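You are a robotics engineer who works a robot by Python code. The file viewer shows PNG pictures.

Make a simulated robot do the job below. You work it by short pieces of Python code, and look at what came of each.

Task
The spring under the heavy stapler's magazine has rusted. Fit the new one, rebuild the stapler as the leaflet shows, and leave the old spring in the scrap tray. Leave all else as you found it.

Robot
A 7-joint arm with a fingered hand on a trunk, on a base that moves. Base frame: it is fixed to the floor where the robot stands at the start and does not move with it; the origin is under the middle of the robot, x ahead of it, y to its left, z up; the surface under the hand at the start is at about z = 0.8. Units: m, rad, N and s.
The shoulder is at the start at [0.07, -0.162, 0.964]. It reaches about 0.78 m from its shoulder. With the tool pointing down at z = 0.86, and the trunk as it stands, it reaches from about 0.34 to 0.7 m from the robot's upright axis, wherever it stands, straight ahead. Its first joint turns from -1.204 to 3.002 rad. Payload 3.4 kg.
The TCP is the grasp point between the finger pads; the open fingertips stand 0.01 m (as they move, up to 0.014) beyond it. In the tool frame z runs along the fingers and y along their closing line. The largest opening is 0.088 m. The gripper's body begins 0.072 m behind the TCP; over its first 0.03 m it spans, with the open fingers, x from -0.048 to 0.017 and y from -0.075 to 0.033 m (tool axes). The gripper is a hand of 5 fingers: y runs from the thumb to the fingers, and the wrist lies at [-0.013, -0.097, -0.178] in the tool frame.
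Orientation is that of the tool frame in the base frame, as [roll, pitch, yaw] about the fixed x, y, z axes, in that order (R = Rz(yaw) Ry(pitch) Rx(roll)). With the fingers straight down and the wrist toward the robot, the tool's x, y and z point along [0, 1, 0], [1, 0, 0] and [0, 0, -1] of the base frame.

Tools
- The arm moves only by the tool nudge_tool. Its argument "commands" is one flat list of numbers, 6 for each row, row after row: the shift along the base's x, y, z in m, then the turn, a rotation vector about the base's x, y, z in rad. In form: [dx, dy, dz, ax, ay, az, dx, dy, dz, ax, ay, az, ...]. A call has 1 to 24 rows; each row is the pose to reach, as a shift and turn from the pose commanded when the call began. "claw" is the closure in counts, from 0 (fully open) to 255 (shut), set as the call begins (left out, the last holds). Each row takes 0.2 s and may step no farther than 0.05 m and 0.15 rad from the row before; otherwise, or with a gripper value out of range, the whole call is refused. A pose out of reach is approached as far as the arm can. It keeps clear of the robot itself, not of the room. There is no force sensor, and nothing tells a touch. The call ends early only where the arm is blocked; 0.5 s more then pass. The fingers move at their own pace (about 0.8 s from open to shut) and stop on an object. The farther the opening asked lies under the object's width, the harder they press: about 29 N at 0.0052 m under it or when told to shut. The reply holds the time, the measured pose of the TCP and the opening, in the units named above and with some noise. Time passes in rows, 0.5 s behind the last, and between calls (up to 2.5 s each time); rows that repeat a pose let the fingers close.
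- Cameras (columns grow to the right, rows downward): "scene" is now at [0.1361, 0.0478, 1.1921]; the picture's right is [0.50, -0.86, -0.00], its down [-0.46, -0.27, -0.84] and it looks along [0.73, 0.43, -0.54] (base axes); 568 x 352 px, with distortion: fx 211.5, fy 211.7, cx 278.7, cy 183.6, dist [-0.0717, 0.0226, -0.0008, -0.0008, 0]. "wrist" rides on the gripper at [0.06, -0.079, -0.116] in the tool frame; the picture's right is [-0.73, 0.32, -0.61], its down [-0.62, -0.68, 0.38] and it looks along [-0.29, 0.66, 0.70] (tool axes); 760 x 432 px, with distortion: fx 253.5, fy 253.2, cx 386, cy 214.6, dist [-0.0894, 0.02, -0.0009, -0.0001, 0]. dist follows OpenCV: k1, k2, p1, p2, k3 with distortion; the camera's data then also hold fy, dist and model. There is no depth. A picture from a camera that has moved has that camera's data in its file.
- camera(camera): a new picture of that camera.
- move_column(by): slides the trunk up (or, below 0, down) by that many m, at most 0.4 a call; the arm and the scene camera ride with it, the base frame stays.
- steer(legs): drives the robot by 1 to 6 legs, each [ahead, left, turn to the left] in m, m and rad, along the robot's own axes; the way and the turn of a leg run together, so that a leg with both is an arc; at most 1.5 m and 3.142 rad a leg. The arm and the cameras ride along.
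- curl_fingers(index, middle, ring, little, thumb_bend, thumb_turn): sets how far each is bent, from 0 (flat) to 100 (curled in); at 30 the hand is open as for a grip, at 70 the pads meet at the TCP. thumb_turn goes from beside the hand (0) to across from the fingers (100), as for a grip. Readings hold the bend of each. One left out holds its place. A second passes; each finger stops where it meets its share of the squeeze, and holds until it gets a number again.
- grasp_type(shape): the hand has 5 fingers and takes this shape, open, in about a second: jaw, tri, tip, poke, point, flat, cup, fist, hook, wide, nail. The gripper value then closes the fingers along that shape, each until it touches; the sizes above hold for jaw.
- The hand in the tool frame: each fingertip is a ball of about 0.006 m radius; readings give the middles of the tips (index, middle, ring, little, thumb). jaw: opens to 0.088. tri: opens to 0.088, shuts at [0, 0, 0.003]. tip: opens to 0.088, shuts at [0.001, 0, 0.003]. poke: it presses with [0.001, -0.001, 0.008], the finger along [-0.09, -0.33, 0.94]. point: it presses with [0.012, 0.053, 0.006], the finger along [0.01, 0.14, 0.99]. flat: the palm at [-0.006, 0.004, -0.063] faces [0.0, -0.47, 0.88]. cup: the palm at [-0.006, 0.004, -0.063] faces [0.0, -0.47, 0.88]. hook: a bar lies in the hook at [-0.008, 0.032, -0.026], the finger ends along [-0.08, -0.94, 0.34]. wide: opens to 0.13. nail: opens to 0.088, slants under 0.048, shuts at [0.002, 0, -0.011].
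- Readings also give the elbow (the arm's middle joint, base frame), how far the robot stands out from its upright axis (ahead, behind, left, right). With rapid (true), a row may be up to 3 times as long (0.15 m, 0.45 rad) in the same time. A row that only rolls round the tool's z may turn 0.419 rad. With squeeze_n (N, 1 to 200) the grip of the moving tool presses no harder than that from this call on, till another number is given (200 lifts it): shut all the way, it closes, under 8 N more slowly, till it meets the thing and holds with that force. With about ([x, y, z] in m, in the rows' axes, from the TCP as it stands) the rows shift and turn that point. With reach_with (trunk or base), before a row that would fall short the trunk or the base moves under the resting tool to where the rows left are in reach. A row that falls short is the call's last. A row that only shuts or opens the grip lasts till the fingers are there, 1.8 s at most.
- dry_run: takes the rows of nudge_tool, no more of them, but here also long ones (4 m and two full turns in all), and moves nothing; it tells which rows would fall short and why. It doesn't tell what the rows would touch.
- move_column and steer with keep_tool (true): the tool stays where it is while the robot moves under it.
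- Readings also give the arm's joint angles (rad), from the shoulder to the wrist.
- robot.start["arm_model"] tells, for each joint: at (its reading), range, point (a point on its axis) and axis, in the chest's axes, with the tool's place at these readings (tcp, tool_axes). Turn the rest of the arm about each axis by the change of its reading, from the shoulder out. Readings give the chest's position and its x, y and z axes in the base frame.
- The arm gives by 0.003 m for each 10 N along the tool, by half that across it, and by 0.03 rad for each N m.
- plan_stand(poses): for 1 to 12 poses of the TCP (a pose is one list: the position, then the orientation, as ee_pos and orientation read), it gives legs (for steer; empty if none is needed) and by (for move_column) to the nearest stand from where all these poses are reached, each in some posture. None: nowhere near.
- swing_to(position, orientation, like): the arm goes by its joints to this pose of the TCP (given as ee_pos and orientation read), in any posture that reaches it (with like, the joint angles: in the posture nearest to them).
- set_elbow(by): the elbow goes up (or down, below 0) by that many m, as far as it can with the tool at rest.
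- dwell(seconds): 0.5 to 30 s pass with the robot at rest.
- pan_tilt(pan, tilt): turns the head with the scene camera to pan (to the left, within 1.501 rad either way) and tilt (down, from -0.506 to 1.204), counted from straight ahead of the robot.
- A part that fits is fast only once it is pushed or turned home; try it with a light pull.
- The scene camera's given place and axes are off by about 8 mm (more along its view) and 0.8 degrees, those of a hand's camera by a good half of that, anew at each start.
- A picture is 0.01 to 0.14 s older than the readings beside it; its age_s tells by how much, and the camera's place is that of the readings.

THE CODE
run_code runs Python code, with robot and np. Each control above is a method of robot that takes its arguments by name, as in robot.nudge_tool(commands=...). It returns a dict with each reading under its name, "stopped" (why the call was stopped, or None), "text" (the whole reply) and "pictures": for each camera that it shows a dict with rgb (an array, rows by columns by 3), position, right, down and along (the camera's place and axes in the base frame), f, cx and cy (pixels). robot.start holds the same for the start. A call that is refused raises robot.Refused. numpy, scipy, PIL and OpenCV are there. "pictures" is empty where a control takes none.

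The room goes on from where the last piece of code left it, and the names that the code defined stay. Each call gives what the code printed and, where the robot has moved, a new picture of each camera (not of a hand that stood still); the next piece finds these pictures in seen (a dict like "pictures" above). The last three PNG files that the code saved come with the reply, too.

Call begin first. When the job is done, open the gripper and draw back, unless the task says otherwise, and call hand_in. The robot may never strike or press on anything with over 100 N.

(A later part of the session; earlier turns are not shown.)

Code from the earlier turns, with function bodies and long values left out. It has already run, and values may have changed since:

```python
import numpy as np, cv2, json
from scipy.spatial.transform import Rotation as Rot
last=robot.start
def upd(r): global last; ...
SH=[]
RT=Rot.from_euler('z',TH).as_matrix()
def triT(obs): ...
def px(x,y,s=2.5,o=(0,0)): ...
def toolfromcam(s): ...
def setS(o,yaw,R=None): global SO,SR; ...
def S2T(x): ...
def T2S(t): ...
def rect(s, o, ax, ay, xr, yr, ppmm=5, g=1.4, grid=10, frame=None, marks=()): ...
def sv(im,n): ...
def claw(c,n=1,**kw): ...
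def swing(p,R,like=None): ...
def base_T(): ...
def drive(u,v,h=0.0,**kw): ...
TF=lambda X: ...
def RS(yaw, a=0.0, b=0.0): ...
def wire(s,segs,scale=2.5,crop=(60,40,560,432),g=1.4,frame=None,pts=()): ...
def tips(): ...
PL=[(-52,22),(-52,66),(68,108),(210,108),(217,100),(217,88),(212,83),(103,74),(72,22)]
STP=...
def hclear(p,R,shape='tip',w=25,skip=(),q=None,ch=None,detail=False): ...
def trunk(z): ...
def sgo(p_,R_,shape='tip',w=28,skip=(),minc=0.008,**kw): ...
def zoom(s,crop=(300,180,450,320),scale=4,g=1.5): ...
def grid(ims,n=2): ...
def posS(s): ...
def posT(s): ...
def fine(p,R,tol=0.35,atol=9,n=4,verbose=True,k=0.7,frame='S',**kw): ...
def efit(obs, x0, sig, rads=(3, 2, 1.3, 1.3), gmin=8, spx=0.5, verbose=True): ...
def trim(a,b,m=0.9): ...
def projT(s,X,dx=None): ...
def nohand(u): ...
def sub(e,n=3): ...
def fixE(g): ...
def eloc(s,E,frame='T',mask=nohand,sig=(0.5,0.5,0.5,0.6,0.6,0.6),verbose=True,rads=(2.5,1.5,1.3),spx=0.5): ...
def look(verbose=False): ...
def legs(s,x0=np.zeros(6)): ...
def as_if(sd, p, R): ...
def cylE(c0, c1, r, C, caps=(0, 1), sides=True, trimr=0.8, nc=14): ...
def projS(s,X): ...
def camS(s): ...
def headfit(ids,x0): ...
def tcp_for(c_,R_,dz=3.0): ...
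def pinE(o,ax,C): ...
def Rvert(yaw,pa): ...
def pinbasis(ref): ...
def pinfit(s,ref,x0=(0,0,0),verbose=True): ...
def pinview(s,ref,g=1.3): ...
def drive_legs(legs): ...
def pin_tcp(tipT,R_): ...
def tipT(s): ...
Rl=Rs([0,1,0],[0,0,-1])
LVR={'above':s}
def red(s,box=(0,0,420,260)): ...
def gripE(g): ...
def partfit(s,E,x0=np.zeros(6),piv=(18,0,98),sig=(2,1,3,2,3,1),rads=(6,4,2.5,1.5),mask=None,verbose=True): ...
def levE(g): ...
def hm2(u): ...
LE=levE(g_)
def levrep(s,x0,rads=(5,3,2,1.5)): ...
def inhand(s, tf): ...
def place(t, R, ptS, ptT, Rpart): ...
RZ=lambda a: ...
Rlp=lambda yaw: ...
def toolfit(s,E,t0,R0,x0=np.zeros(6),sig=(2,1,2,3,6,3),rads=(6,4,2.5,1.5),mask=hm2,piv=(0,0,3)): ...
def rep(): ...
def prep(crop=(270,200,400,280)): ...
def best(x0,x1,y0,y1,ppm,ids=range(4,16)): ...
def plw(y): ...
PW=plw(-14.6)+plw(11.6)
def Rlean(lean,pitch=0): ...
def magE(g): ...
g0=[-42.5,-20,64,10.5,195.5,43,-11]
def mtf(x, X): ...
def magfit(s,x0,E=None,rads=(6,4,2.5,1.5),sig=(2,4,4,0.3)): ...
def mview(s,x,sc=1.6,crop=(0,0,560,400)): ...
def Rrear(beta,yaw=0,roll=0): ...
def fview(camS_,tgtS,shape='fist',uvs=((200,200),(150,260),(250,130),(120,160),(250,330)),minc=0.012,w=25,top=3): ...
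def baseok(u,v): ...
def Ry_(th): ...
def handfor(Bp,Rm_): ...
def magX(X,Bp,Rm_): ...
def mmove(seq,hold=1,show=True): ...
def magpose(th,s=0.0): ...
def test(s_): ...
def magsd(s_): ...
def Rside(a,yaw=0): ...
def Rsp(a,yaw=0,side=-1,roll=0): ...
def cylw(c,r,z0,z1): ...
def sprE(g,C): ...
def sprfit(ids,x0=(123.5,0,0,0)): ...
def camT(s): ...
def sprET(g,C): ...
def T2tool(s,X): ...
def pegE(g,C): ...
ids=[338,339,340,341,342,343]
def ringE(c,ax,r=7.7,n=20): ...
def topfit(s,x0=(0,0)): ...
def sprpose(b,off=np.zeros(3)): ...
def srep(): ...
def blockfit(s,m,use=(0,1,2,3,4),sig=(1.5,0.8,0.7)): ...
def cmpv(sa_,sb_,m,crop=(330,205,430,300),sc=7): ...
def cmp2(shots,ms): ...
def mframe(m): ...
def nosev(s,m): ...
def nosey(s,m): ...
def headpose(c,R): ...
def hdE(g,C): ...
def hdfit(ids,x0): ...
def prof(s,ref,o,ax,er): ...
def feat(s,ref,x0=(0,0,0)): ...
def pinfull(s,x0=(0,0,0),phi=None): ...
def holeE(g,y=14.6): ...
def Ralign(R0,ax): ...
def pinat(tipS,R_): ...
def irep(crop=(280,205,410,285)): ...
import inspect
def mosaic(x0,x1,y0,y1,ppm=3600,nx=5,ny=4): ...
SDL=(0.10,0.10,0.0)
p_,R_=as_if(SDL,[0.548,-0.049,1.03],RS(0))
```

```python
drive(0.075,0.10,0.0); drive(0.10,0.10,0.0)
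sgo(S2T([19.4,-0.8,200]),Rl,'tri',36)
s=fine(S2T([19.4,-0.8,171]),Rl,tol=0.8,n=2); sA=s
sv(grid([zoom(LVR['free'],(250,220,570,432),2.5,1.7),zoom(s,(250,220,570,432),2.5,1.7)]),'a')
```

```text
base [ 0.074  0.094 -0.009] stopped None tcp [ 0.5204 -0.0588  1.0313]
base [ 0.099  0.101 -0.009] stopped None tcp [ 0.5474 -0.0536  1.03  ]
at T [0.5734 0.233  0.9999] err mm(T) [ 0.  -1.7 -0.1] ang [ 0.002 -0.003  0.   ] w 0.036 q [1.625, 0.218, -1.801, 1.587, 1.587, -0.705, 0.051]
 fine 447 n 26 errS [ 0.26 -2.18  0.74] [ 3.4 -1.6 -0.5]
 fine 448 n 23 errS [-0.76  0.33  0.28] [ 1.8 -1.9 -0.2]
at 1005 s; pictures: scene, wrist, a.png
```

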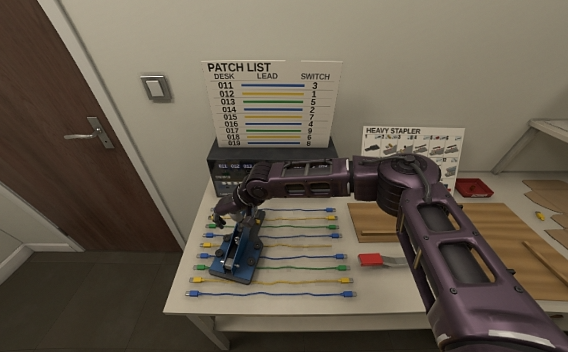

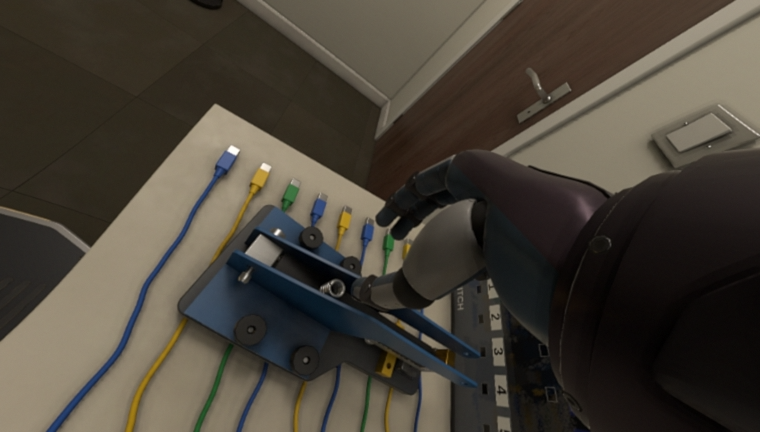

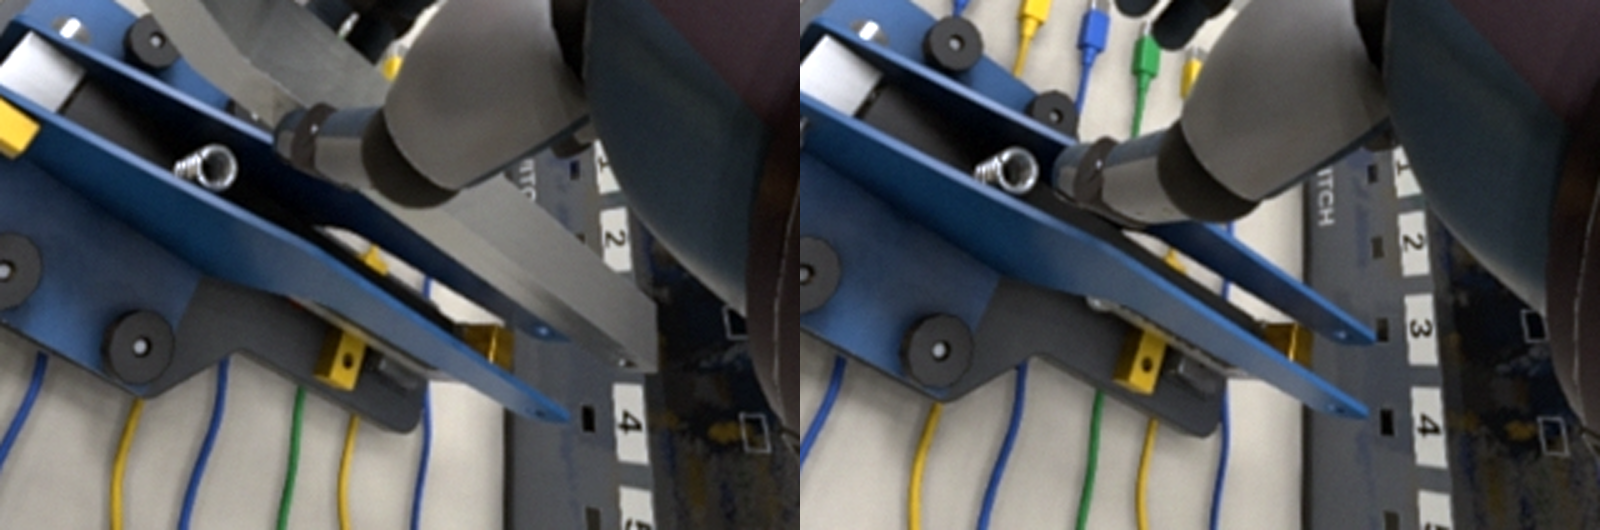

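```python
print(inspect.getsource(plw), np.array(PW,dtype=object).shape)
sgo(S2T([55,0,135]),Rl,'tri',36,hold=1); s1=look(True)
sgo(S2T([75,50,135]),Rl,'tri',36,hold=1); s2=look(True)
def topS(ids,x0=(33.2,-0.5,86.5,7.7)):
    return efit([(SH[i],(lambda s:lambda g:projS(s,ringE(np.array(g[:3]),np.array([0,0,1.]),g[3]).reshape(-1,3)).reshape(-1,2,2))(SH[i]),None) for i in ids],x0,(2,2,0.5,0.3),rads=(2.5,1.5,1.2))
g=topS([s1['id'],s2['id']])
ims=[wire(s,list(PW)+list(ringE(g[:3],np.array([0,0,1.]),g[3])),2.2,(120,120,560,432),1.7) for s in (s1,s2)]
sv(grid(ims),'a')
```

```text
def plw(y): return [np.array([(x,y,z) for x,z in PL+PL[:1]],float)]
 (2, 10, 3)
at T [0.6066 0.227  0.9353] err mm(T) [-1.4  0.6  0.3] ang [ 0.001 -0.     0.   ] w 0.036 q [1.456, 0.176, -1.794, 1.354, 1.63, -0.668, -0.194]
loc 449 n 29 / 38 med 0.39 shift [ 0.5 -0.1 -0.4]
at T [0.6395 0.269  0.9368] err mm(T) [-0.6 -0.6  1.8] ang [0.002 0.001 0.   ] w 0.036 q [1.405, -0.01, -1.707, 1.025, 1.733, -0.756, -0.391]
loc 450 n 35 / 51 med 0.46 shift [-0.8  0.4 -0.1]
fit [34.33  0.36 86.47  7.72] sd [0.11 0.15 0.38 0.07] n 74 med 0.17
at 1007 s; pictures: scene, wrist, a.png
```

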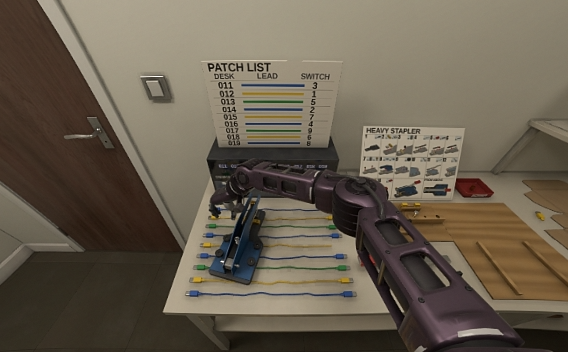

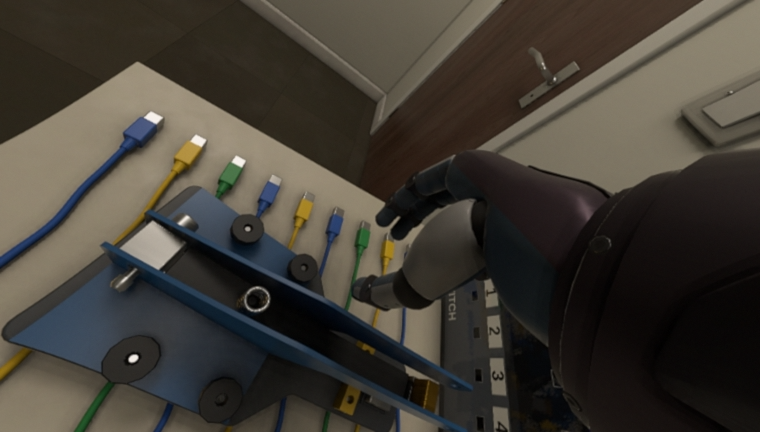

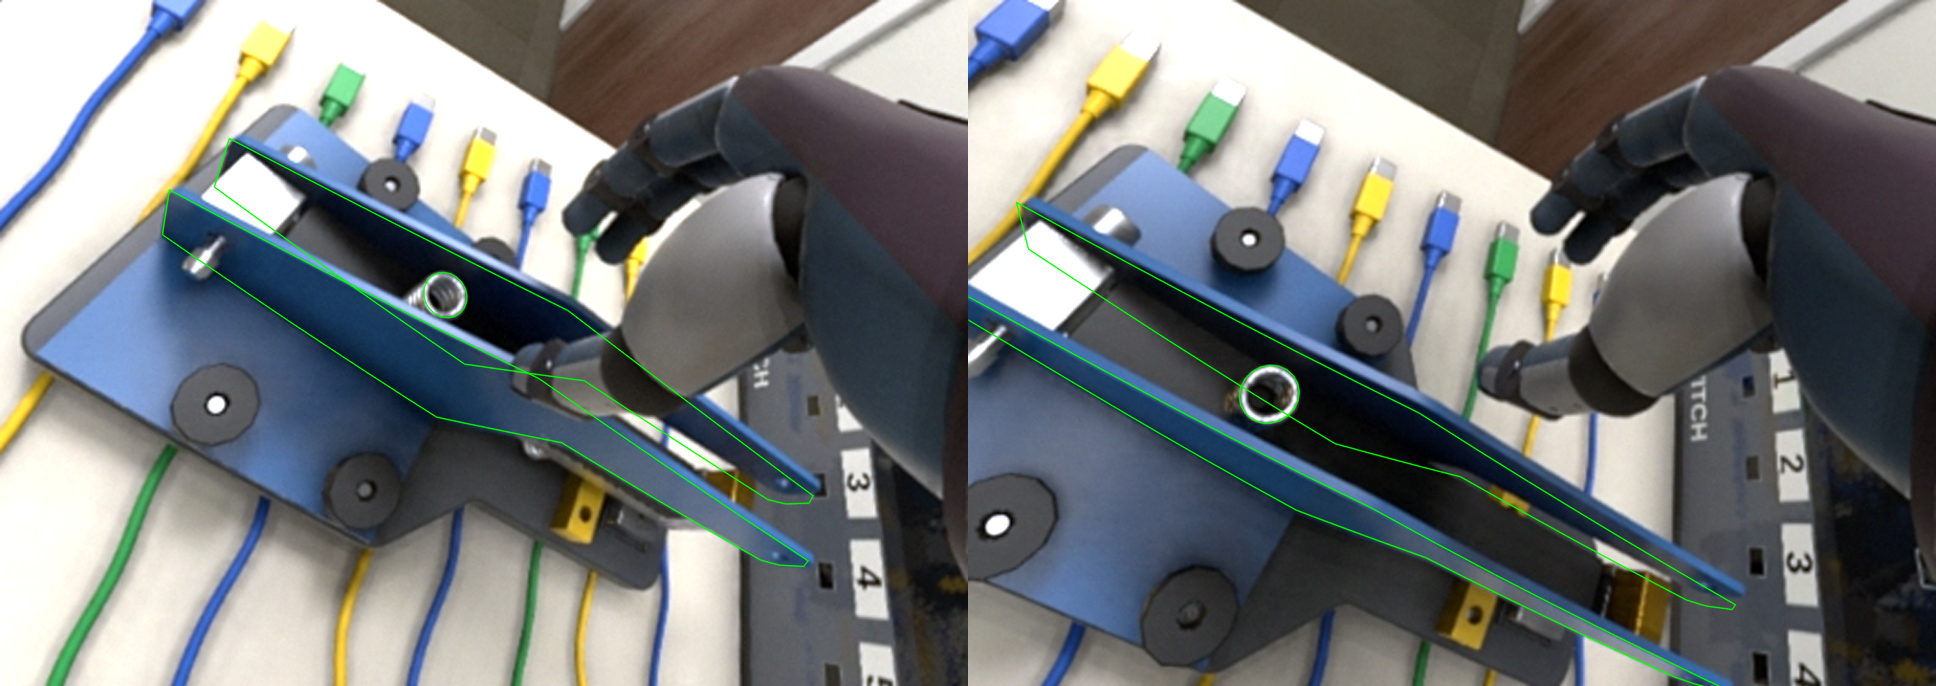

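```python
sgo(S2T([110,75,150]),Rl,'tri',36,hold=1); s3=look(True)
sgo(S2T([110,110,150]),Rl,'tri',36,hold=1); s4=look(True)
def topE(g):
    y0,yn,zt,zn,hi,ho,zr,zs=g; E=[]
    yc=lambda x:y0+(yn-y0)*(x-68)/137
    for y in(-ho,-hi,hi,ho):
        E+=sub([(80,yc(80)+y,zt),(205,yc(205)+y,zn)],5)+sub([(-44,yc(-44)+y,zr),(58,yc(58)+y,zs)],4)
    return np.array(E)
ids=[449,450,s3['id'],s4['id']]
g0=[0,0.5,106.5,106.5,11.6,14.6,65,102.8]
gt=efit([(SH[i],(lambda s:lambda g:projS(s,topE(g).reshape(-1,3)).reshape(-1,2,2))(SH[i]),nohand) for i in ids],g0,(1,1,1,1,0.3,0.3,1,1),rads=(1.5,1.2,1,1),gmin=4)
ims=[wire(SH[i],list(topE(gt)),2.2,(120,150,560,432),1.7) for i in ids]
sv(grid(ims),'a')
```

```text
at T [0.6789 0.285  0.9499] err mm(T) [-1.4  0.1 -0.1] ang [0.002 0.001 0.   ] w 0.036 q [1.381, -0.232, -1.566, 0.522, 1.854, -0.909, -0.731]
loc 451 n 33 / 47 med 0.45 shift [ 0.1 -0.1  0.2]
Traceback (most recent call last):
  File "code210", line 2, in <module>
    sgo(S2T([110,110,150]),Rl,'tri',36,hold=1); s4=look(True)
    ~~~^^^^^^^^^^^^^^^^^^^^^^^^^^^^^^^^^^^^^^^
  File "code40", line 15, in sgo
    if 'every row is in reach' not in d['text']: raise RuntimeError(d['text'])
                                                 ^^^^^^^^^^^^^^^^^^^^^^^^^^^^^
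RuntimeError: would fall short: row 1 (row 1: joint 2 at its end (1 is at the shoulder); short by 0.024 m and 0.0 rad; no clear posture reaches the last pose from here; it does with the base 0.1 m ahead and 0.0 to the left; it does with the tool turned by [0.401, -0.349, 0.0] rad about the base axes; with reach_with the robot looks for a place from which the rows are in reach)
fingertips at the last pose, as now bent (base frame): [[0.543, 0.546, 0.946], [0.558, 0.547, 0.946], [0.573, 0.517, 0.995], [0.583, 0.517, 1.001], [0.553, 0.496, 0.946]]
at 1008 s; pictures: scene, wrist
```

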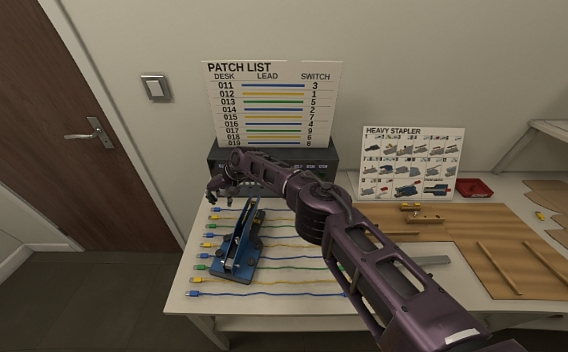

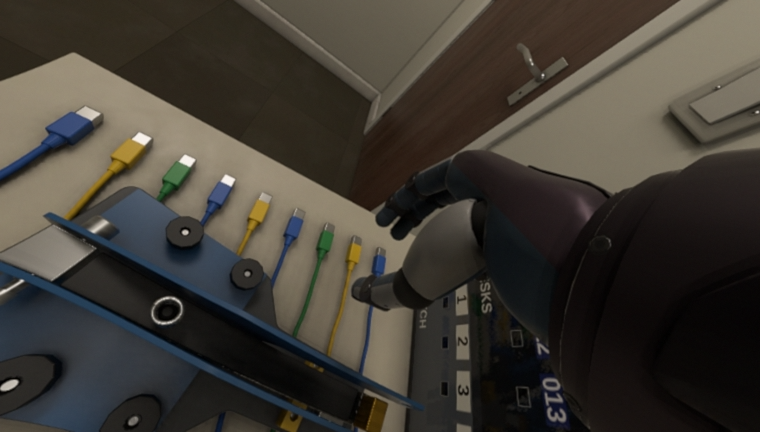

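```python
def topE(g):
    y0,yn,zt,zn,hi,ho,zr,zs=g; E=[]
    yc=lambda x:y0+(yn-y0)*(x-68)/137
    for y in(-ho,-hi,hi,ho):
        E+=sub([(80,yc(80)+y,zt),(205,yc(205)+y,zn)],5)+sub([(-44,yc(-44)+y,zr),(58,yc(58)+y,zs)],4)
    return np.array(E)
ids=[448,449,450,451]
g0=[0,0.5,106.5,106.5,11.6,14.6,65,102.8]
gt=efit([(SH[i],(lambda s:lambda g:projS(s,topE(g).reshape(-1,3)).reshape(-1,2,2))(SH[i]),nohand) for i in ids],g0,(1,1,1,1,0.3,0.3,1,1),rads=(1.5,1.2,1,1),gmin=4)
ims=[wire(SH[i],list(topE(gt)),2.2,(60,170,500,432),1.7) for i in ids]
sv(grid(ims),'a')
print(topS([449,450,451]))
```

```text
fit [ -0.02   0.03 107.37 107.96  11.96  15.09  65.77 103.55] sd [0.02 0.04 0.19 0.18 0.02 0.02 0.14 0.16] n 1898 med 0.19
fit [34.2   0.33 86.9   7.57] sd [0.07 0.09 0.3  0.05] n 111 med 0.19
[34.2019  0.3293 86.9039  7.574 ]
at 1008 s; pictures: a.png
```

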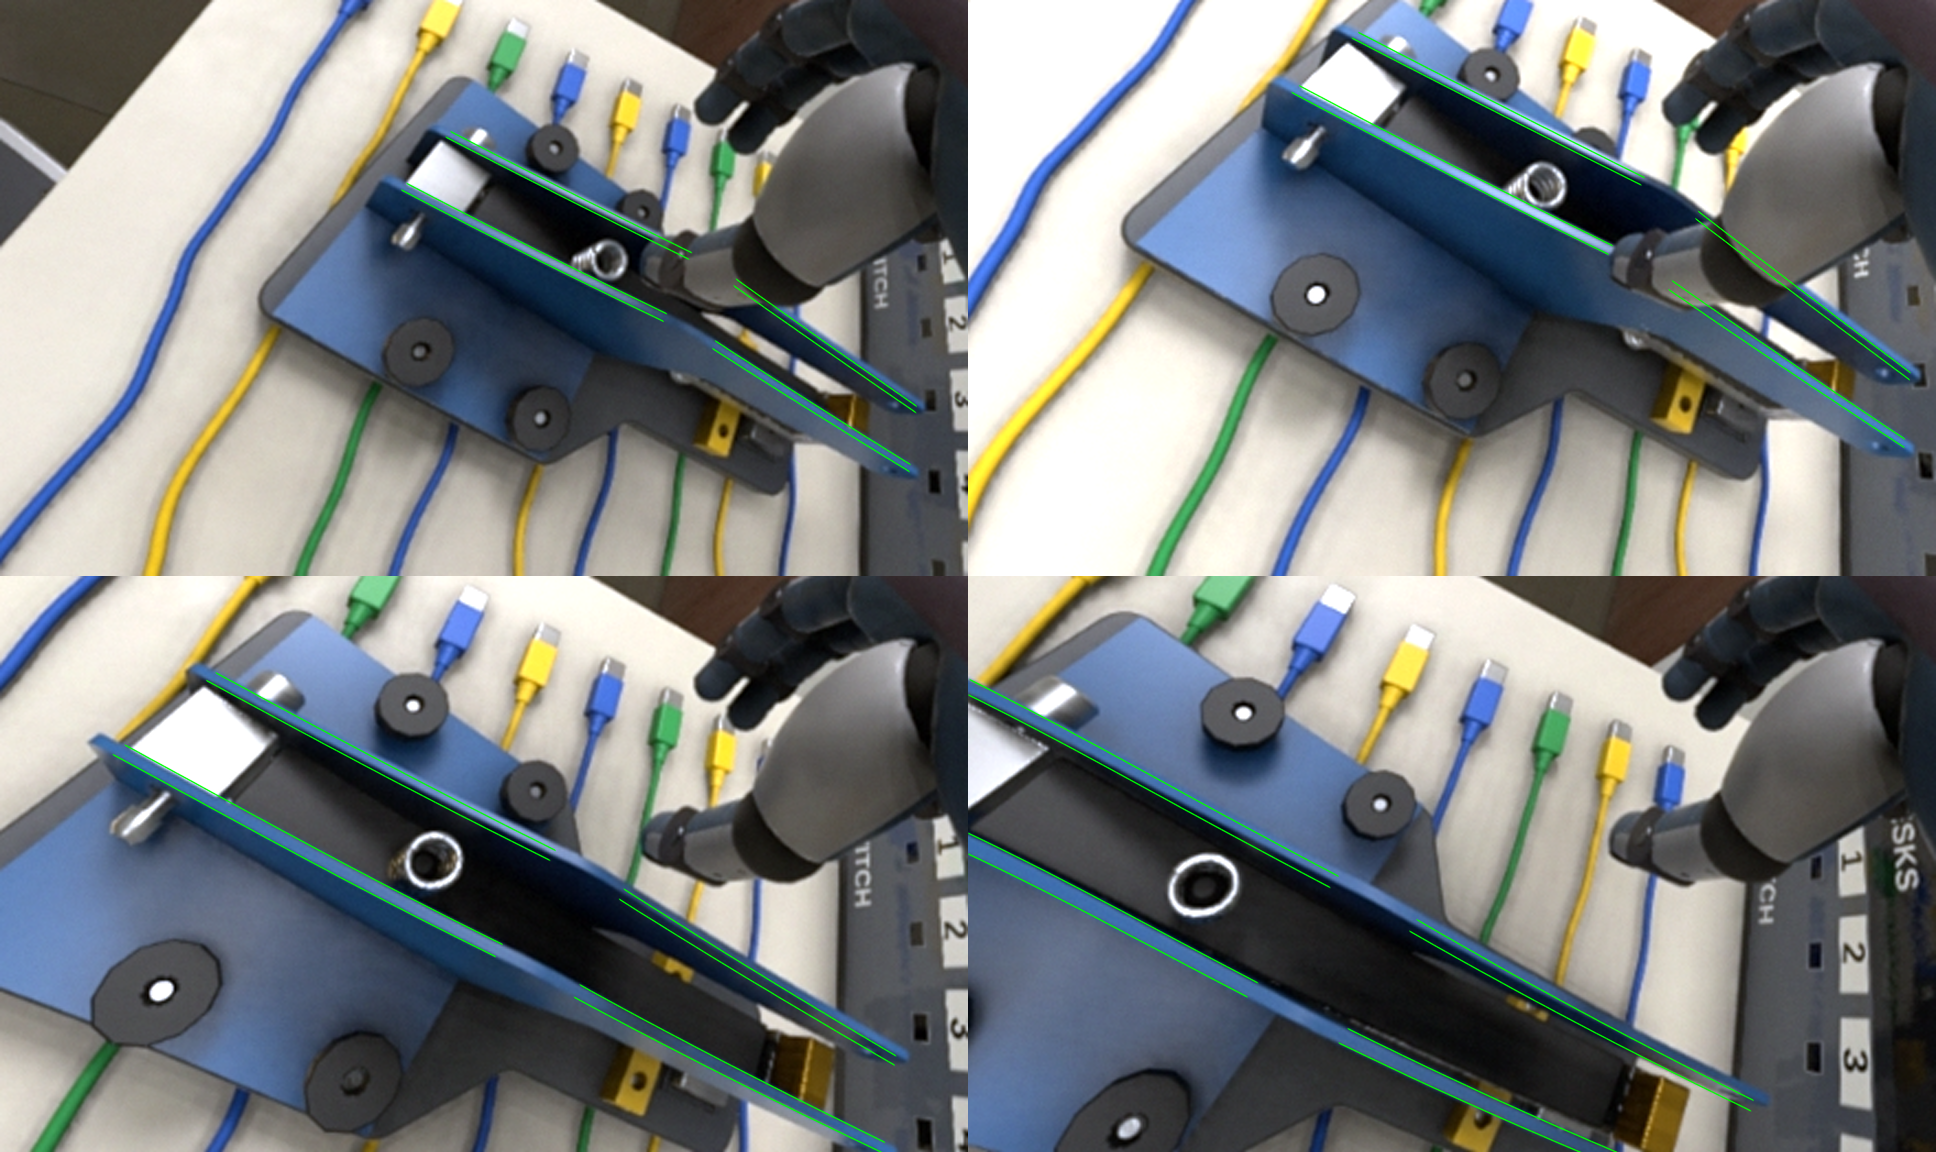

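```python
TOPE=topE(gt)
sgo(S2T([19,0,200]),Rl,'tri',36)
sgo([0.548,-0.049,1.0],RS(0),'tri',36)
sgo([0.545,-0.295,0.96],RS(0),'tri',36,hold=1); a1=look(True)
sgo([0.60,-0.33,0.90],RS(0),'tri',36,hold=1); a2=look(True)
sgo([0.545,-0.295,0.87],RS(0),'tri',36,hold=1); a3=look(True)
# lever frame -> T
def levT(x):
    R=Rot.from_euler('z',np.radians(-90+x[2])).as_matrix()@Rot.from_euler('y',np.radians(x[3])).as_matrix()@Rot.from_euler('x',np.radians(x[4])).as_matrix()
    t=np.array([x[0],x[1],x[5]])
    return lambda X:(np.array(X,float)-[45,0,102.5])@R.T+t,R
LE2=np.array(list(LE)+sub([(25,11,102.5),(120,11,102.5)],4)+sub([(25,-11,86.5),(208,-11,86.5)],6))
def levfitT(ids,x0,E=LE2,rads=(6,4,2.5,1.5)):
    return efit([(SH[i],(lambda s:lambda x:projT(s,levT(x)[0](E.reshape(-1,3))).reshape(-1,2,2))(SH[i]),hm3) for i in ids],x0,(3,3,2,2,2,2),rads=rads)
HP3=np.array([(345,285),(372,215),(455,140),(760,140),(760,432),(562,432),(548,345),(487,283),(420,312),(352,305)],np.int32)
def hm3(u): return not cv2.pointPolygonTest(HP3,(float(u[0]),float(u[1])),False)>0
ids=[a1['id'],a2['id'],a3['id']]
xl=levfitT(ids,[545,-290.7,0,2.2,0,824])
sv(grid([wire(SH[i],list(levT(xl)[0](LE2.reshape(-1,3)).reshape(-1,2,3)),2,(60,30,560,432),1.5,frame=TF) for i in ids]),'a')
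```

```text
at T [0.5711 0.2364 0.9996] err mm(T) [-2.   0.8 -0.4] ang [ 0.003 -0.002 -0.003] w 0.036 q [1.566, 0.222, -1.724, 1.585, 1.522, -0.768, 0.063]
at T [ 0.5476 -0.0497  0.9984] err mm(T) [-0.4 -0.7 -1.6] ang [ 0.    -0.008  0.   ] w 0.036 q [1.602, 0.97, -1.82, 2.313, 0.768, -1.293, 1.496]
at T [ 0.5428 -0.2938  0.9568] err mm(T) [-2.2  1.2 -3.2] ang [-0.002 -0.007  0.001] w 0.036 q [1.504, 1.527, -1.827, 1.901, 1.094, -0.684, 0.592]
loc 452 n 309 / 364 med 0.33 shift [0.9 0.4 0.2]
at T [ 0.5967 -0.3294  0.9001] err mm(T) [-3.3  0.6  0.1] ang [ 0.001 -0.005  0.002] w 0.036 q [1.388, 1.311, -1.873, 1.501, 1.292, -0.463, 0.384]
loc 453 n 326 / 413 med 0.44 shift [ 0.2  0.2 -0.3]
at T [ 0.5416 -0.2935  0.8703] err mm(T) [-3.4  1.5  0.3] ang [-0.001 -0.009 -0.001] w 0.036 q [1.237, 1.408, -1.841, 1.761, 0.796, -0.452, 0.862]
loc 454 n 333 / 408 med 0.39 shift [ 0.4 -0.2 -0.4]
fit [ 546.66 -291.25    2.37    3.76   -5.51  818.97] sd [0.06 0.09 0.05 0.08 0.25 0.19] n 616 med 0.38
at 1017 s; pictures: scene, wrist, a.png
```

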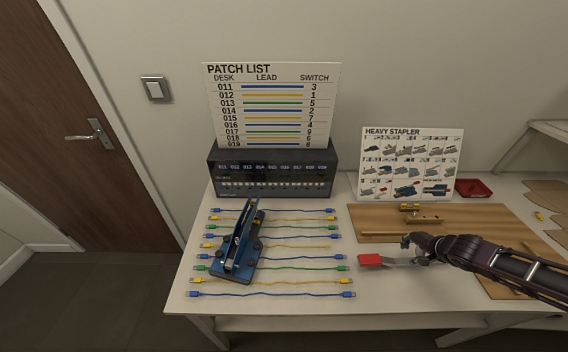

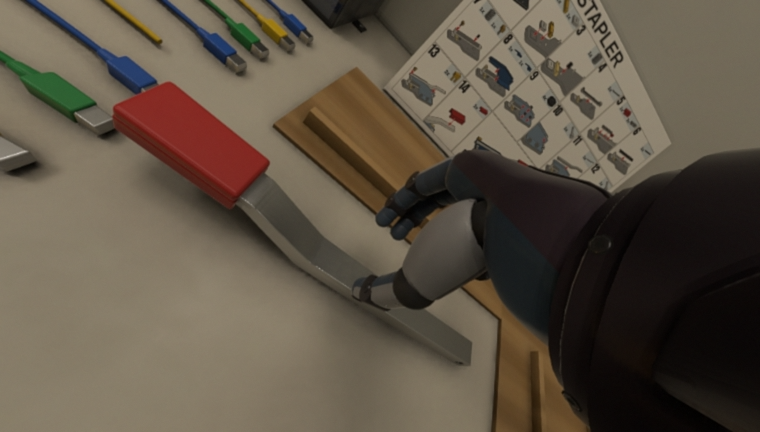

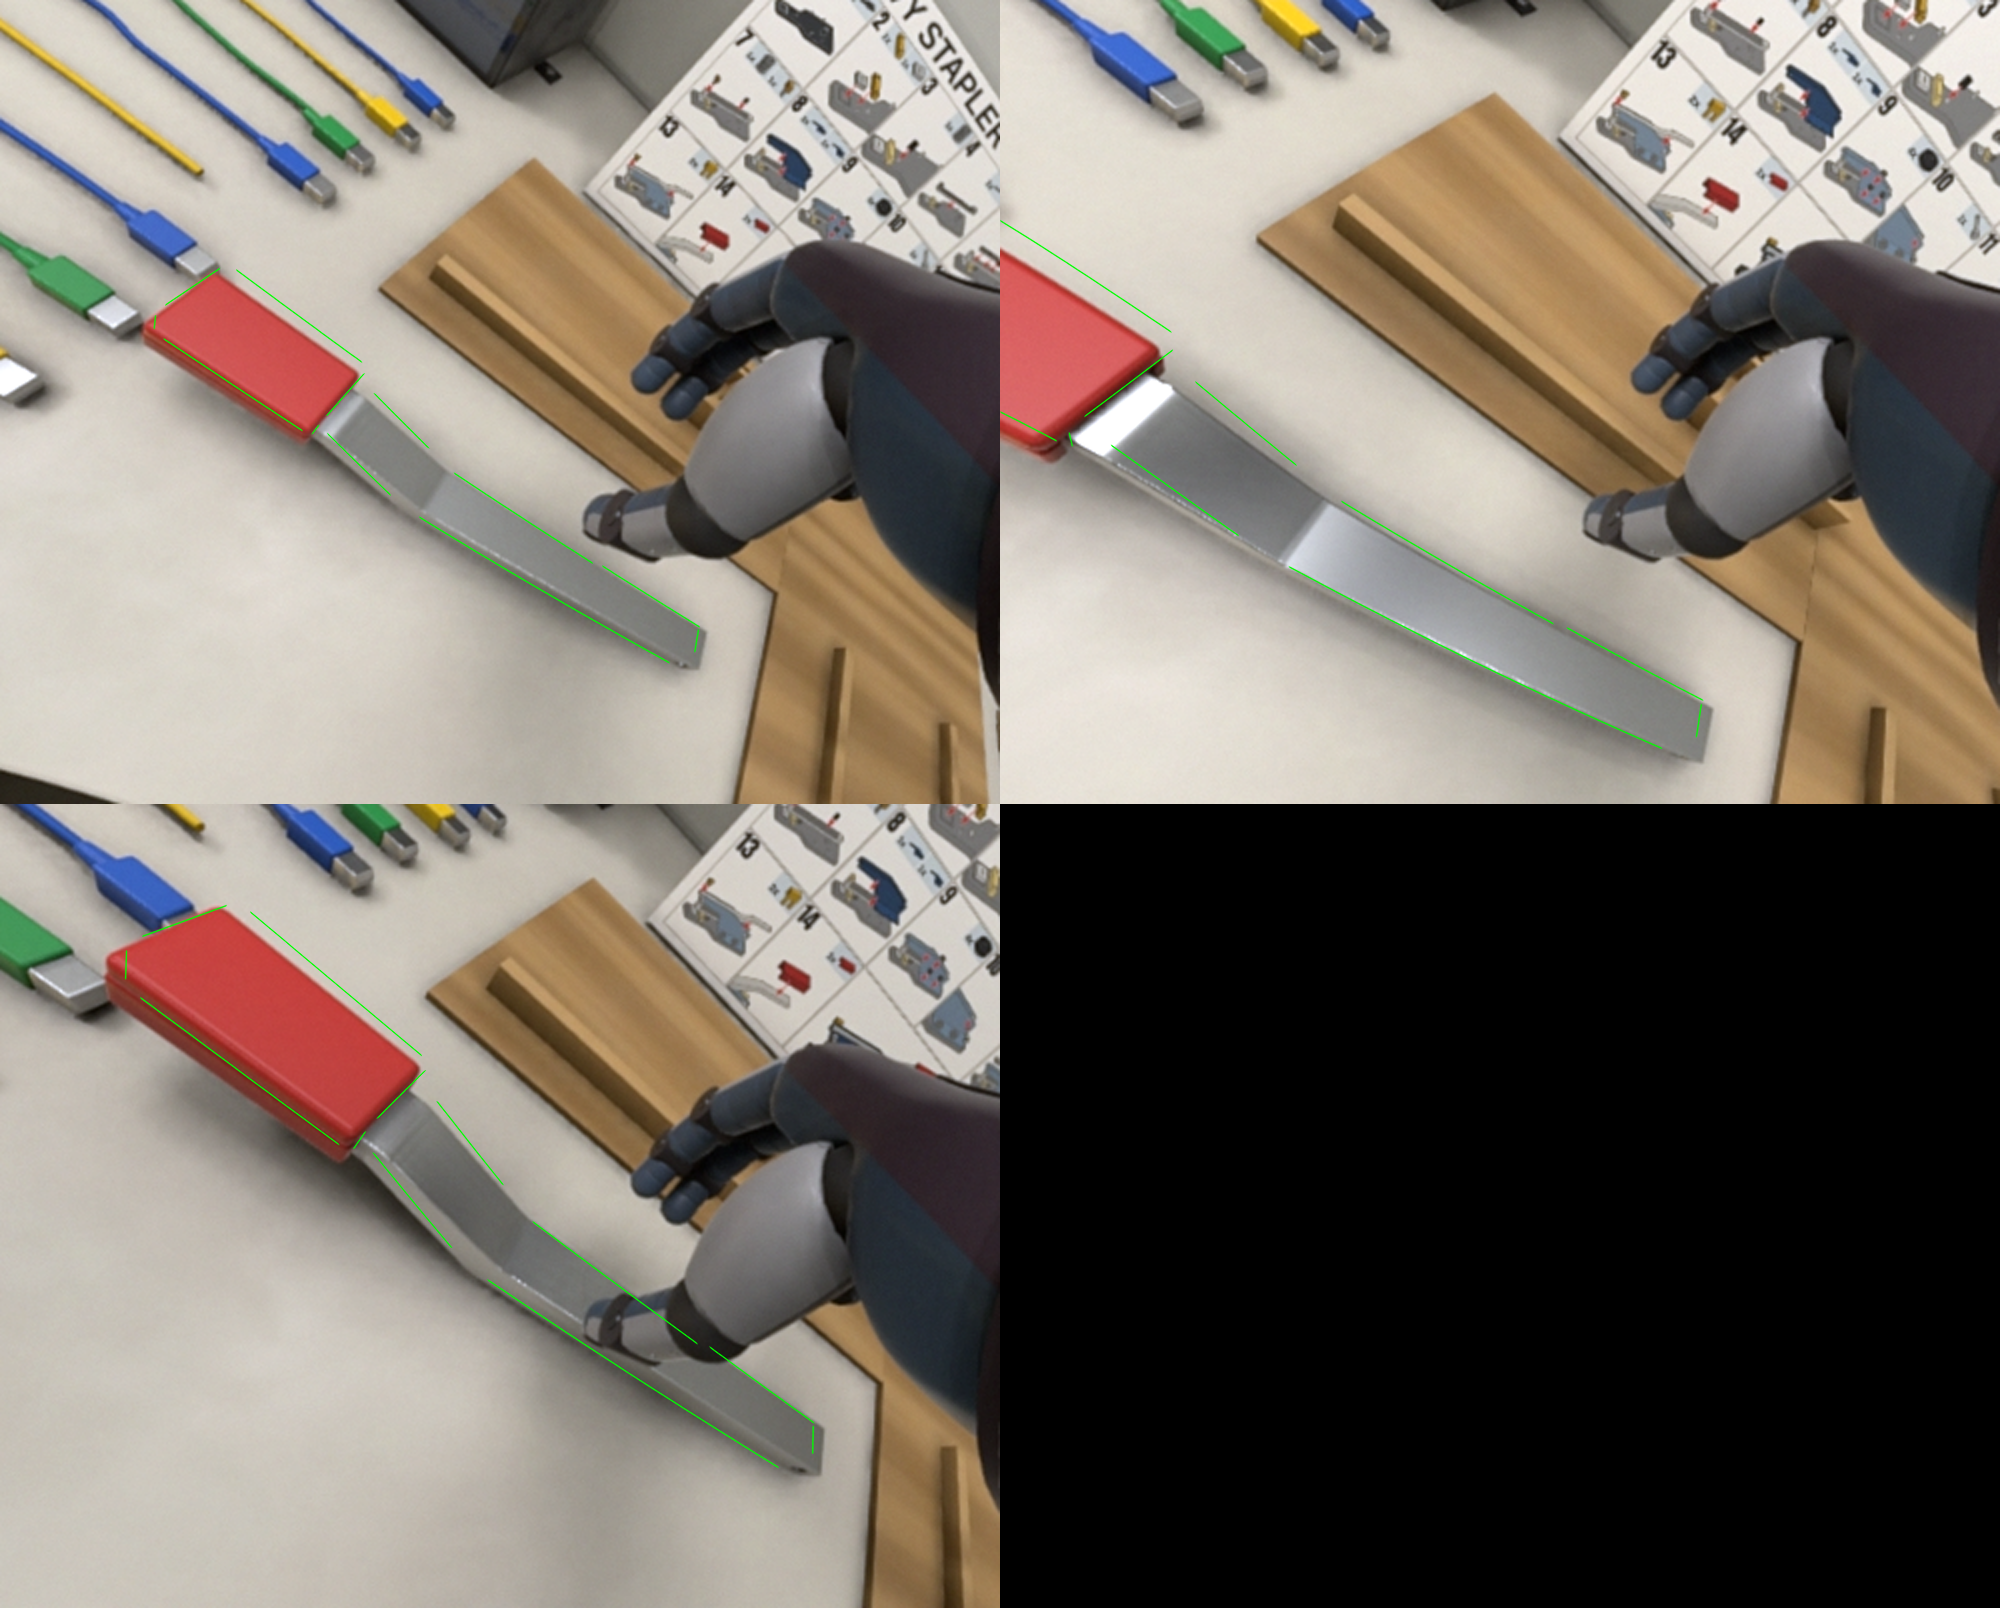

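```python
q2=lambda x,y:px(x,y,2,(60,30))
pts={'rf':[(a1,218,271),(a3,222,104)],'rn':[(a1,145,325),(a3,107,156)],'ff':[(a1,358,376),(a2,160,350),(a3,420,266)],'fn':[(a1,310,428),(a2,48,442),(a3,345,339)],
'kf':[(a1,446,472),(a2,325,503),(a3,532,418)],'kn':[(a1,424,512),(a2,284,560),(a3,505,468)],'nf':[(a1,706,631),(a2,713,709),(a3,824,625)],'nn':[(a1,699,668),(a2,703,762),(a3,820,671)]}
for k,v in pts.items(): print(k,triT([(s,q2(x,y)) for s,x,y in v]))
print(np.round(LE,1).tolist())
```

```text
rf (array([ 0.5541, -0.1426,  0.8535]), [array([-0.4, -0. ]), array([0.5, 0.1])])
rn (array([ 0.5211, -0.1445,  0.8543]), [array([-0.3,  0. ]), array([0.5, 0. ])])
ff (array([ 0.5553, -0.209 ,  0.8515]), [array([ 0.4, -0.5]), array([-0.3,  0.9]), array([-0.3, -0. ])])
fn (array([ 0.5262, -0.2087,  0.8444]), [array([-1.6,  1.2]), array([ 1.6, -0.3]), array([ 1.3, -1.4])])
kf (array([ 0.5511, -0.2673,  0.8288]), [array([1. , 0.7]), array([-0.2,  0.5]), array([-1.2, -1.5])])
kn (array([ 0.5312, -0.2694,  0.8252]), [array([ 0.7, -0.1]), array([0.2, 2. ]), array([-1.2, -1.6])])
nf (array([ 0.562 , -0.4576,  0.8164]), [array([0.2, 0.4]), array([-0.4, -0.3]), array([ 0.1, -0.2])])
nn (array([ 0.5404, -0.4612,  0.8143]), [array([0.1, 0.4]), array([-0.3, -0.2]), array([ 0.1, -0.3])])
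[[[-101.6, 16.6, 128.6], [-81.7, 16.6, 128.6]], [[-81.7, 16.6, 128.6], [-61.8, 16.6, 128.6]], [[-61.8, 16.6, 128.6], [-41.8, 16.6, 128.6]], [[-101.6, -16.4, 112.2], [-81.7, -16.4, 112.2]], [[-81.7, -16.4, 112.2], [-61.8, -16.4, 112.2]], [[-61.8, -16.4, 112.2], [-41.8, -16.4, 112.2]], [[-105.6, 12.6, 128.6], [-105.6, -12.4, 128.6]], [[-37.8, 12.6, 128.6], [-37.8, -12.4, 128.6]], [[-105.6, -16.4, 125.6], [-105.6, -16.4, 115.2]], [[-37.8, -16.4, 125.6], [-37.8, -16.4, 115.2]], [[-29.1, 11.0, 122.5], [-11.5, 11.0, 116.0]], [[-11.5, 11.0, 116.0], [6.1, 11.0, 109.4]], [[-33.2, -11.0, 110.8], [-13.5, -11.0, 101.0]], [[-13.5, -11.0, 101.0], [6.2, -11.0, 91.1]], [[125.0, 11.0, 106.0], [146.2, 11.0, 106.0]], [[146.2, 11.0, 106.0], [167.5, 11.0, 106.0]], [[167.5, 11.0, 106.0], [188.8, 11.0, 106.0]], [[188.8, 11.0, 106.0], [210.0, 11.0, 106.0]], [[209.5, 9.0, 106.0], [209.5, -5.0, 106.0]]]
at 1017 s; pictures: none, as the robot has not moved
```

```python
o=fview(T2S(np.array([0.43,-0.31,0.835])),T2S(np.array([0.545,-0.31,0.812])),shape='tri',w=36)
```

```text
at 1017 s; pictures: none, as the robot has not moved
```

```python
for c in ([0.40,-0.31,0.85],[0.40,-0.26,0.87],[0.42,-0.36,0.88],[0.62,-0.30,0.87]):
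    o=fview(T2S(np.array(c)),T2S(np.array([0.545,-0.31,0.812])),shape='tri',w=36,top=2); print('--')
```

```text
[  -9.0541 -571.7309   50.    ] [ 142. -598.   84.] [ 0.72  1.36 -1.78  1.62 -1.18 -1.07  1.84] -1.6 (250, 130) (np.float64(0.020029438778895344), 'lever') 0.34
[  -9.0541 -571.7309   50.    ] [ 111. -477.   88.] [ 0.82  1.3  -1.94  1.73 -1.58 -0.95  0.95] -2.6 (200, 200) (np.float64(0.01983340662898463), 'lever') 0.47
--
[ -21.8264 -523.3898   70.    ] [ 125. -473.   93.] [ 0.86  1.25 -1.88  1.92 -0.96 -1.02  0.51] -2.6 (200, 200) (np.float64(0.020522917916800505), 'lever') 0.39
[ -21.8264 -523.3898   70.    ] [ 128. -493.  105.] [ 0.82  1.29 -1.83  1.92 -1.01 -1.06  0.78] -2.35 (200, 200) (np.float64(0.021029432502906297), 'lever') 0.35
--
[  23.0546 -614.9632   80.    ] [ 122. -493.   78.] [ 0.07  1.12 -0.42  1.21 -0.41  1.02  0.42] -1.6 (250, 330) (np.float64(0.014301746522865373), 'lever') 0.39
[  23.0546 -614.9632   80.    ] [ 133. -505.  104.] [ 0.86  1.4  -1.85  1.63 -1.92 -0.74  1.31] -2.6 (250, 130) (np.float64(0.02056056480820982), 'lever') 0.59
--
--
at 1017 s; pictures: none, as the robot has not moved
```

```python
o=fview(T2S(np.array([0.40,-0.31,0.85])),T2S(np.array([0.545,-0.31,0.812])),shape='tri',w=36,top=2)
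qback=np.array(last['joint angles'])
sgo([0.535,-0.295,0.90],RS(0),'tri',36)
o=fview(T2S(np.array([0.40,-0.31,0.85])),T2S(np.array([0.545,-0.31,0.812])),shape='tri',w=36,top=2,uvs=((200,200),))
sgo(o[0][1],o[0][2],'tri',36,hold=1); a4=look(True)
sv(zoom(a4,(0,0,500,432),3,1.5),'a')
```

```text
[  -9.0541 -571.7309   50.    ] [ 142. -598.   84.] [ 0.72  1.36 -1.78  1.62 -1.18 -1.07  1.84] -1.6 (250, 130) (np.float64(0.020029438778895344), 'lever') 0.34
[  -9.0541 -571.7309   50.    ] [ 111. -477.   88.] [ 0.82  1.3  -1.94  1.73 -1.58 -0.95  0.95] -2.6 (200, 200) (np.float64(0.01983340662898463), 'lever') 0.47
at T [ 0.5321 -0.2939  0.9   ] err mm(T) [-2.9  1.1  0. ] ang [-0.003 -0.009 -0.001] w 0.036 q [1.293, 1.489, -1.813, 1.857, 0.883, -0.524, 0.77]
[  -9.0541 -571.7309   50.    ] [ 111. -477.   88.] [ 0.87  1.29 -2.01  1.72 -1.57 -0.97  0.95] -2.6 (200, 200) (np.float64(0.01983340662898463), 'lever') 0.45
[  -9.0541 -571.7309   50.    ] [ 119. -495.  100.] [ 0.84  1.33 -1.95  1.71 -1.59 -1.01  1.23] -2.35 (200, 200) (np.float64(0.02671479461534803), 'table') 0.4
at T [ 0.5388 -0.2484  0.8854] err mm(T) [-1.   0.3 -2.2] ang [-0.001  0.004 -0.002] w 0.036 q [0.904, 1.293, -2.046, 1.738, -1.553, -0.969, 0.935]
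loc 455 n 180 / 253 med 0.47 shift [0.1 0.8 0.4]
at 1023 s; pictures: scene, wrist, a.png
```

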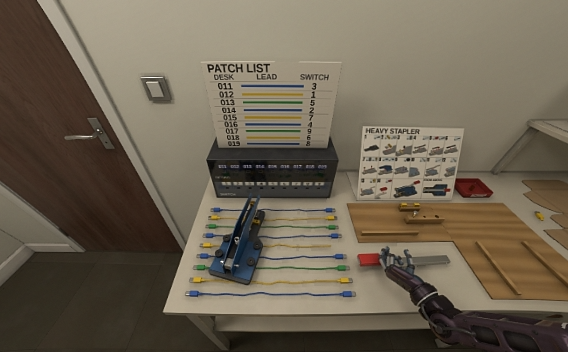

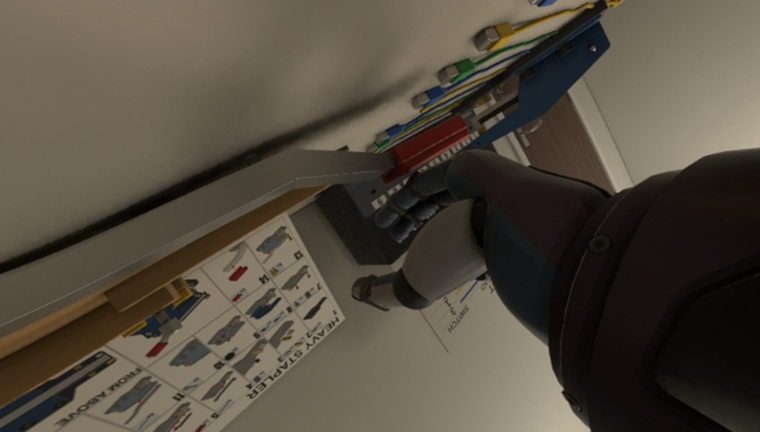

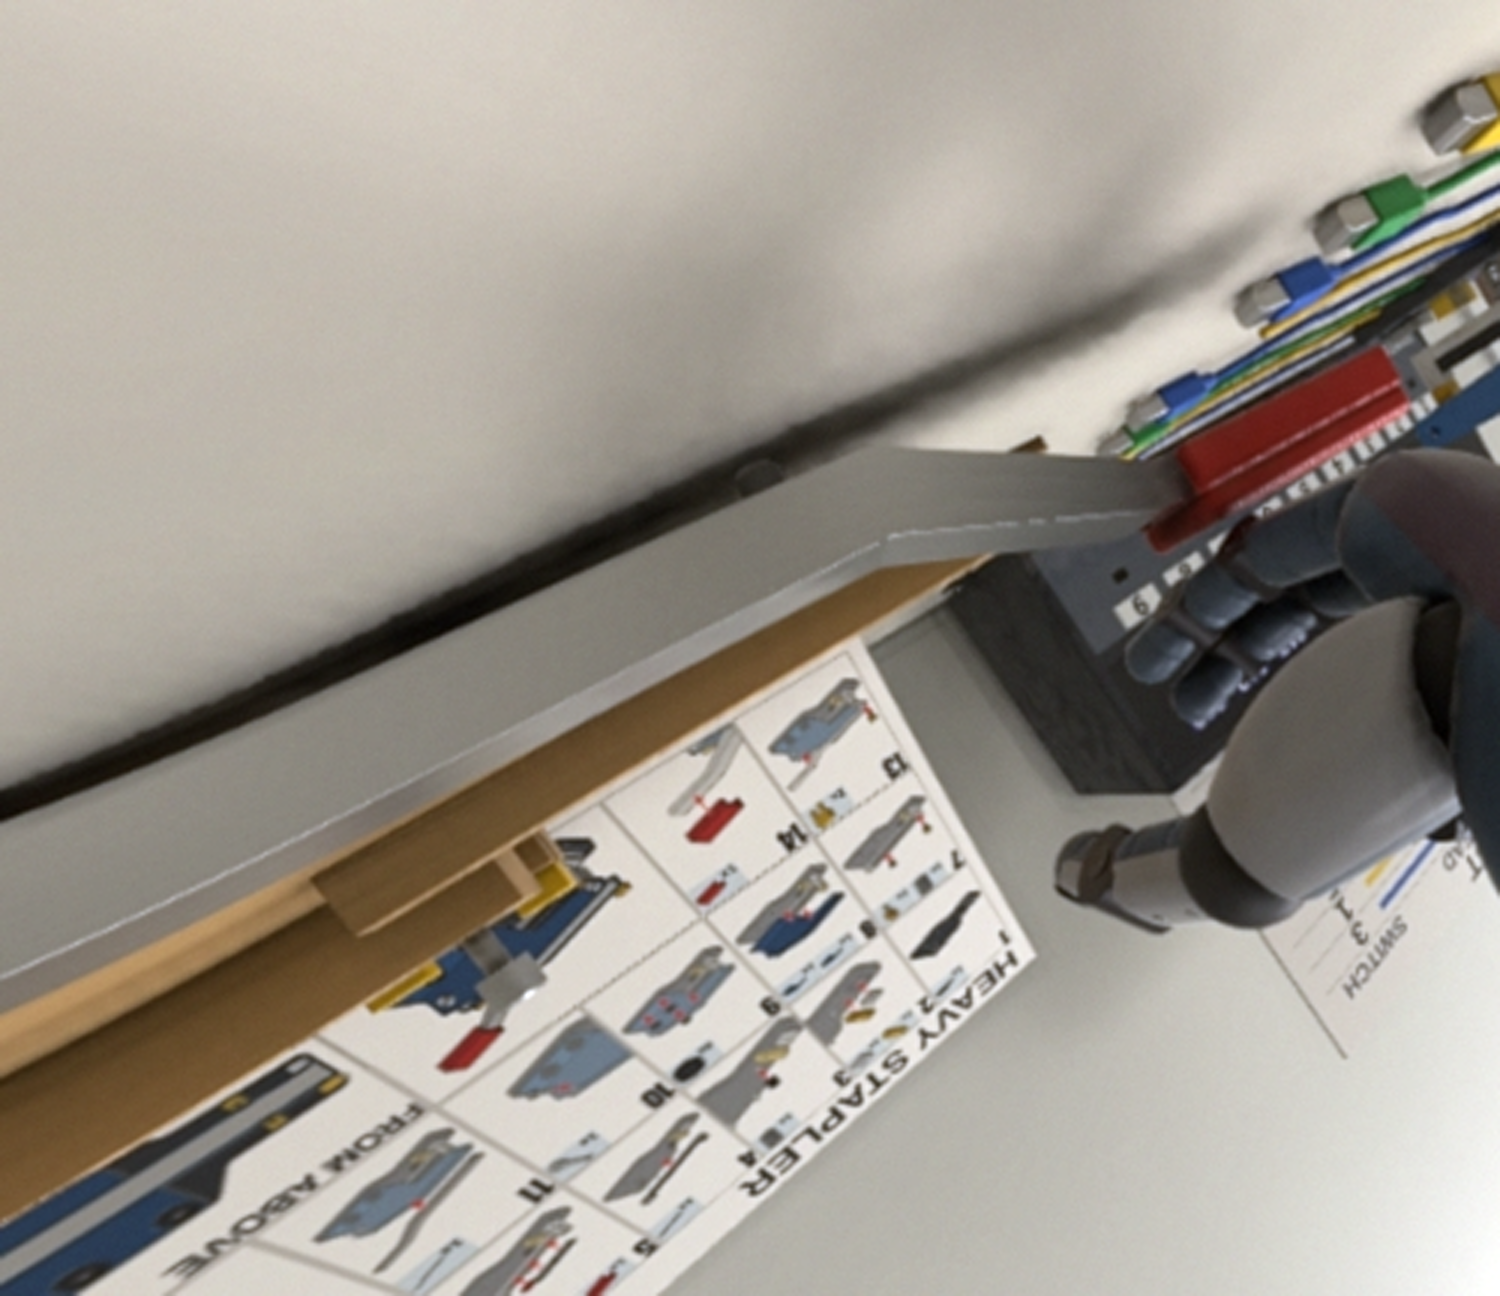

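```python
pV,RV=o[0][1],o[0][2]
sgo(pV+[0,-0.05,0.0],RV,'tri',36,hold=1); a5=look(True)
try:
    sgo(pV+[0,-0.12,0.005],RV,'tri',36,hold=1); a6=look(True)
except RuntimeError as e: print(e); a6=a5
sgo(pV,RV,'tri',36)
sgo([0.535,-0.295,0.90],RS(0),'tri',36)
O=np.array([543,-290.7,0])
yaw=np.radians(-84.5); ex=np.array([np.cos(yaw),np.sin(yaw),0]); ey=np.array([-np.sin(yaw),np.cos(yaw),0])
ims=[rect(s,O-45*ex-11*ey,ex,np.array([0,0,1.]),(-50,225),(796,850),6,g=1.6,frame=TF) for s in (a4,a5,a6)]
sv(np.vstack(ims),'a')
```

```text
at T [ 0.5404 -0.2968  0.8867] err mm(T) [ 0.6  1.9 -0.9] ang [0.    0.002 0.003] w 0.036 q [0.908, 1.33, -2.046, 1.587, -1.698, -0.976, 1.161]
loc 456 n 172 / 244 med 0.46 shift [-0.1 -0.2  0.2]
at T [ 0.5383 -0.3694  0.8916] err mm(T) [-1.6 -0.7 -1. ] ang [0.    0.002 0.003] w 0.036 q [0.929, 1.335, -2.1, 1.323, -1.855, -1.061, 1.466]
loc 457 n 176 / 244 med 0.42 shift [ 0.2  0.8 -0.7]
at T [ 0.5389 -0.247   0.8867] err mm(T) [-1.   1.8 -0.9] ang [0.    0.003 0.001] w 0.036 q [0.866, 1.297, -2.002, 1.731, -1.567, -0.958, 0.942]
at T [ 0.5348 -0.2933  0.8982] err mm(T) [-0.2  1.7 -1.8] ang [ 0.002 -0.001  0.   ] w 0.036 q [1.286, 1.477, -1.808, 1.843, 0.897, -0.525, 0.763]
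at 1031 s; pictures: scene, wrist, a.png
```

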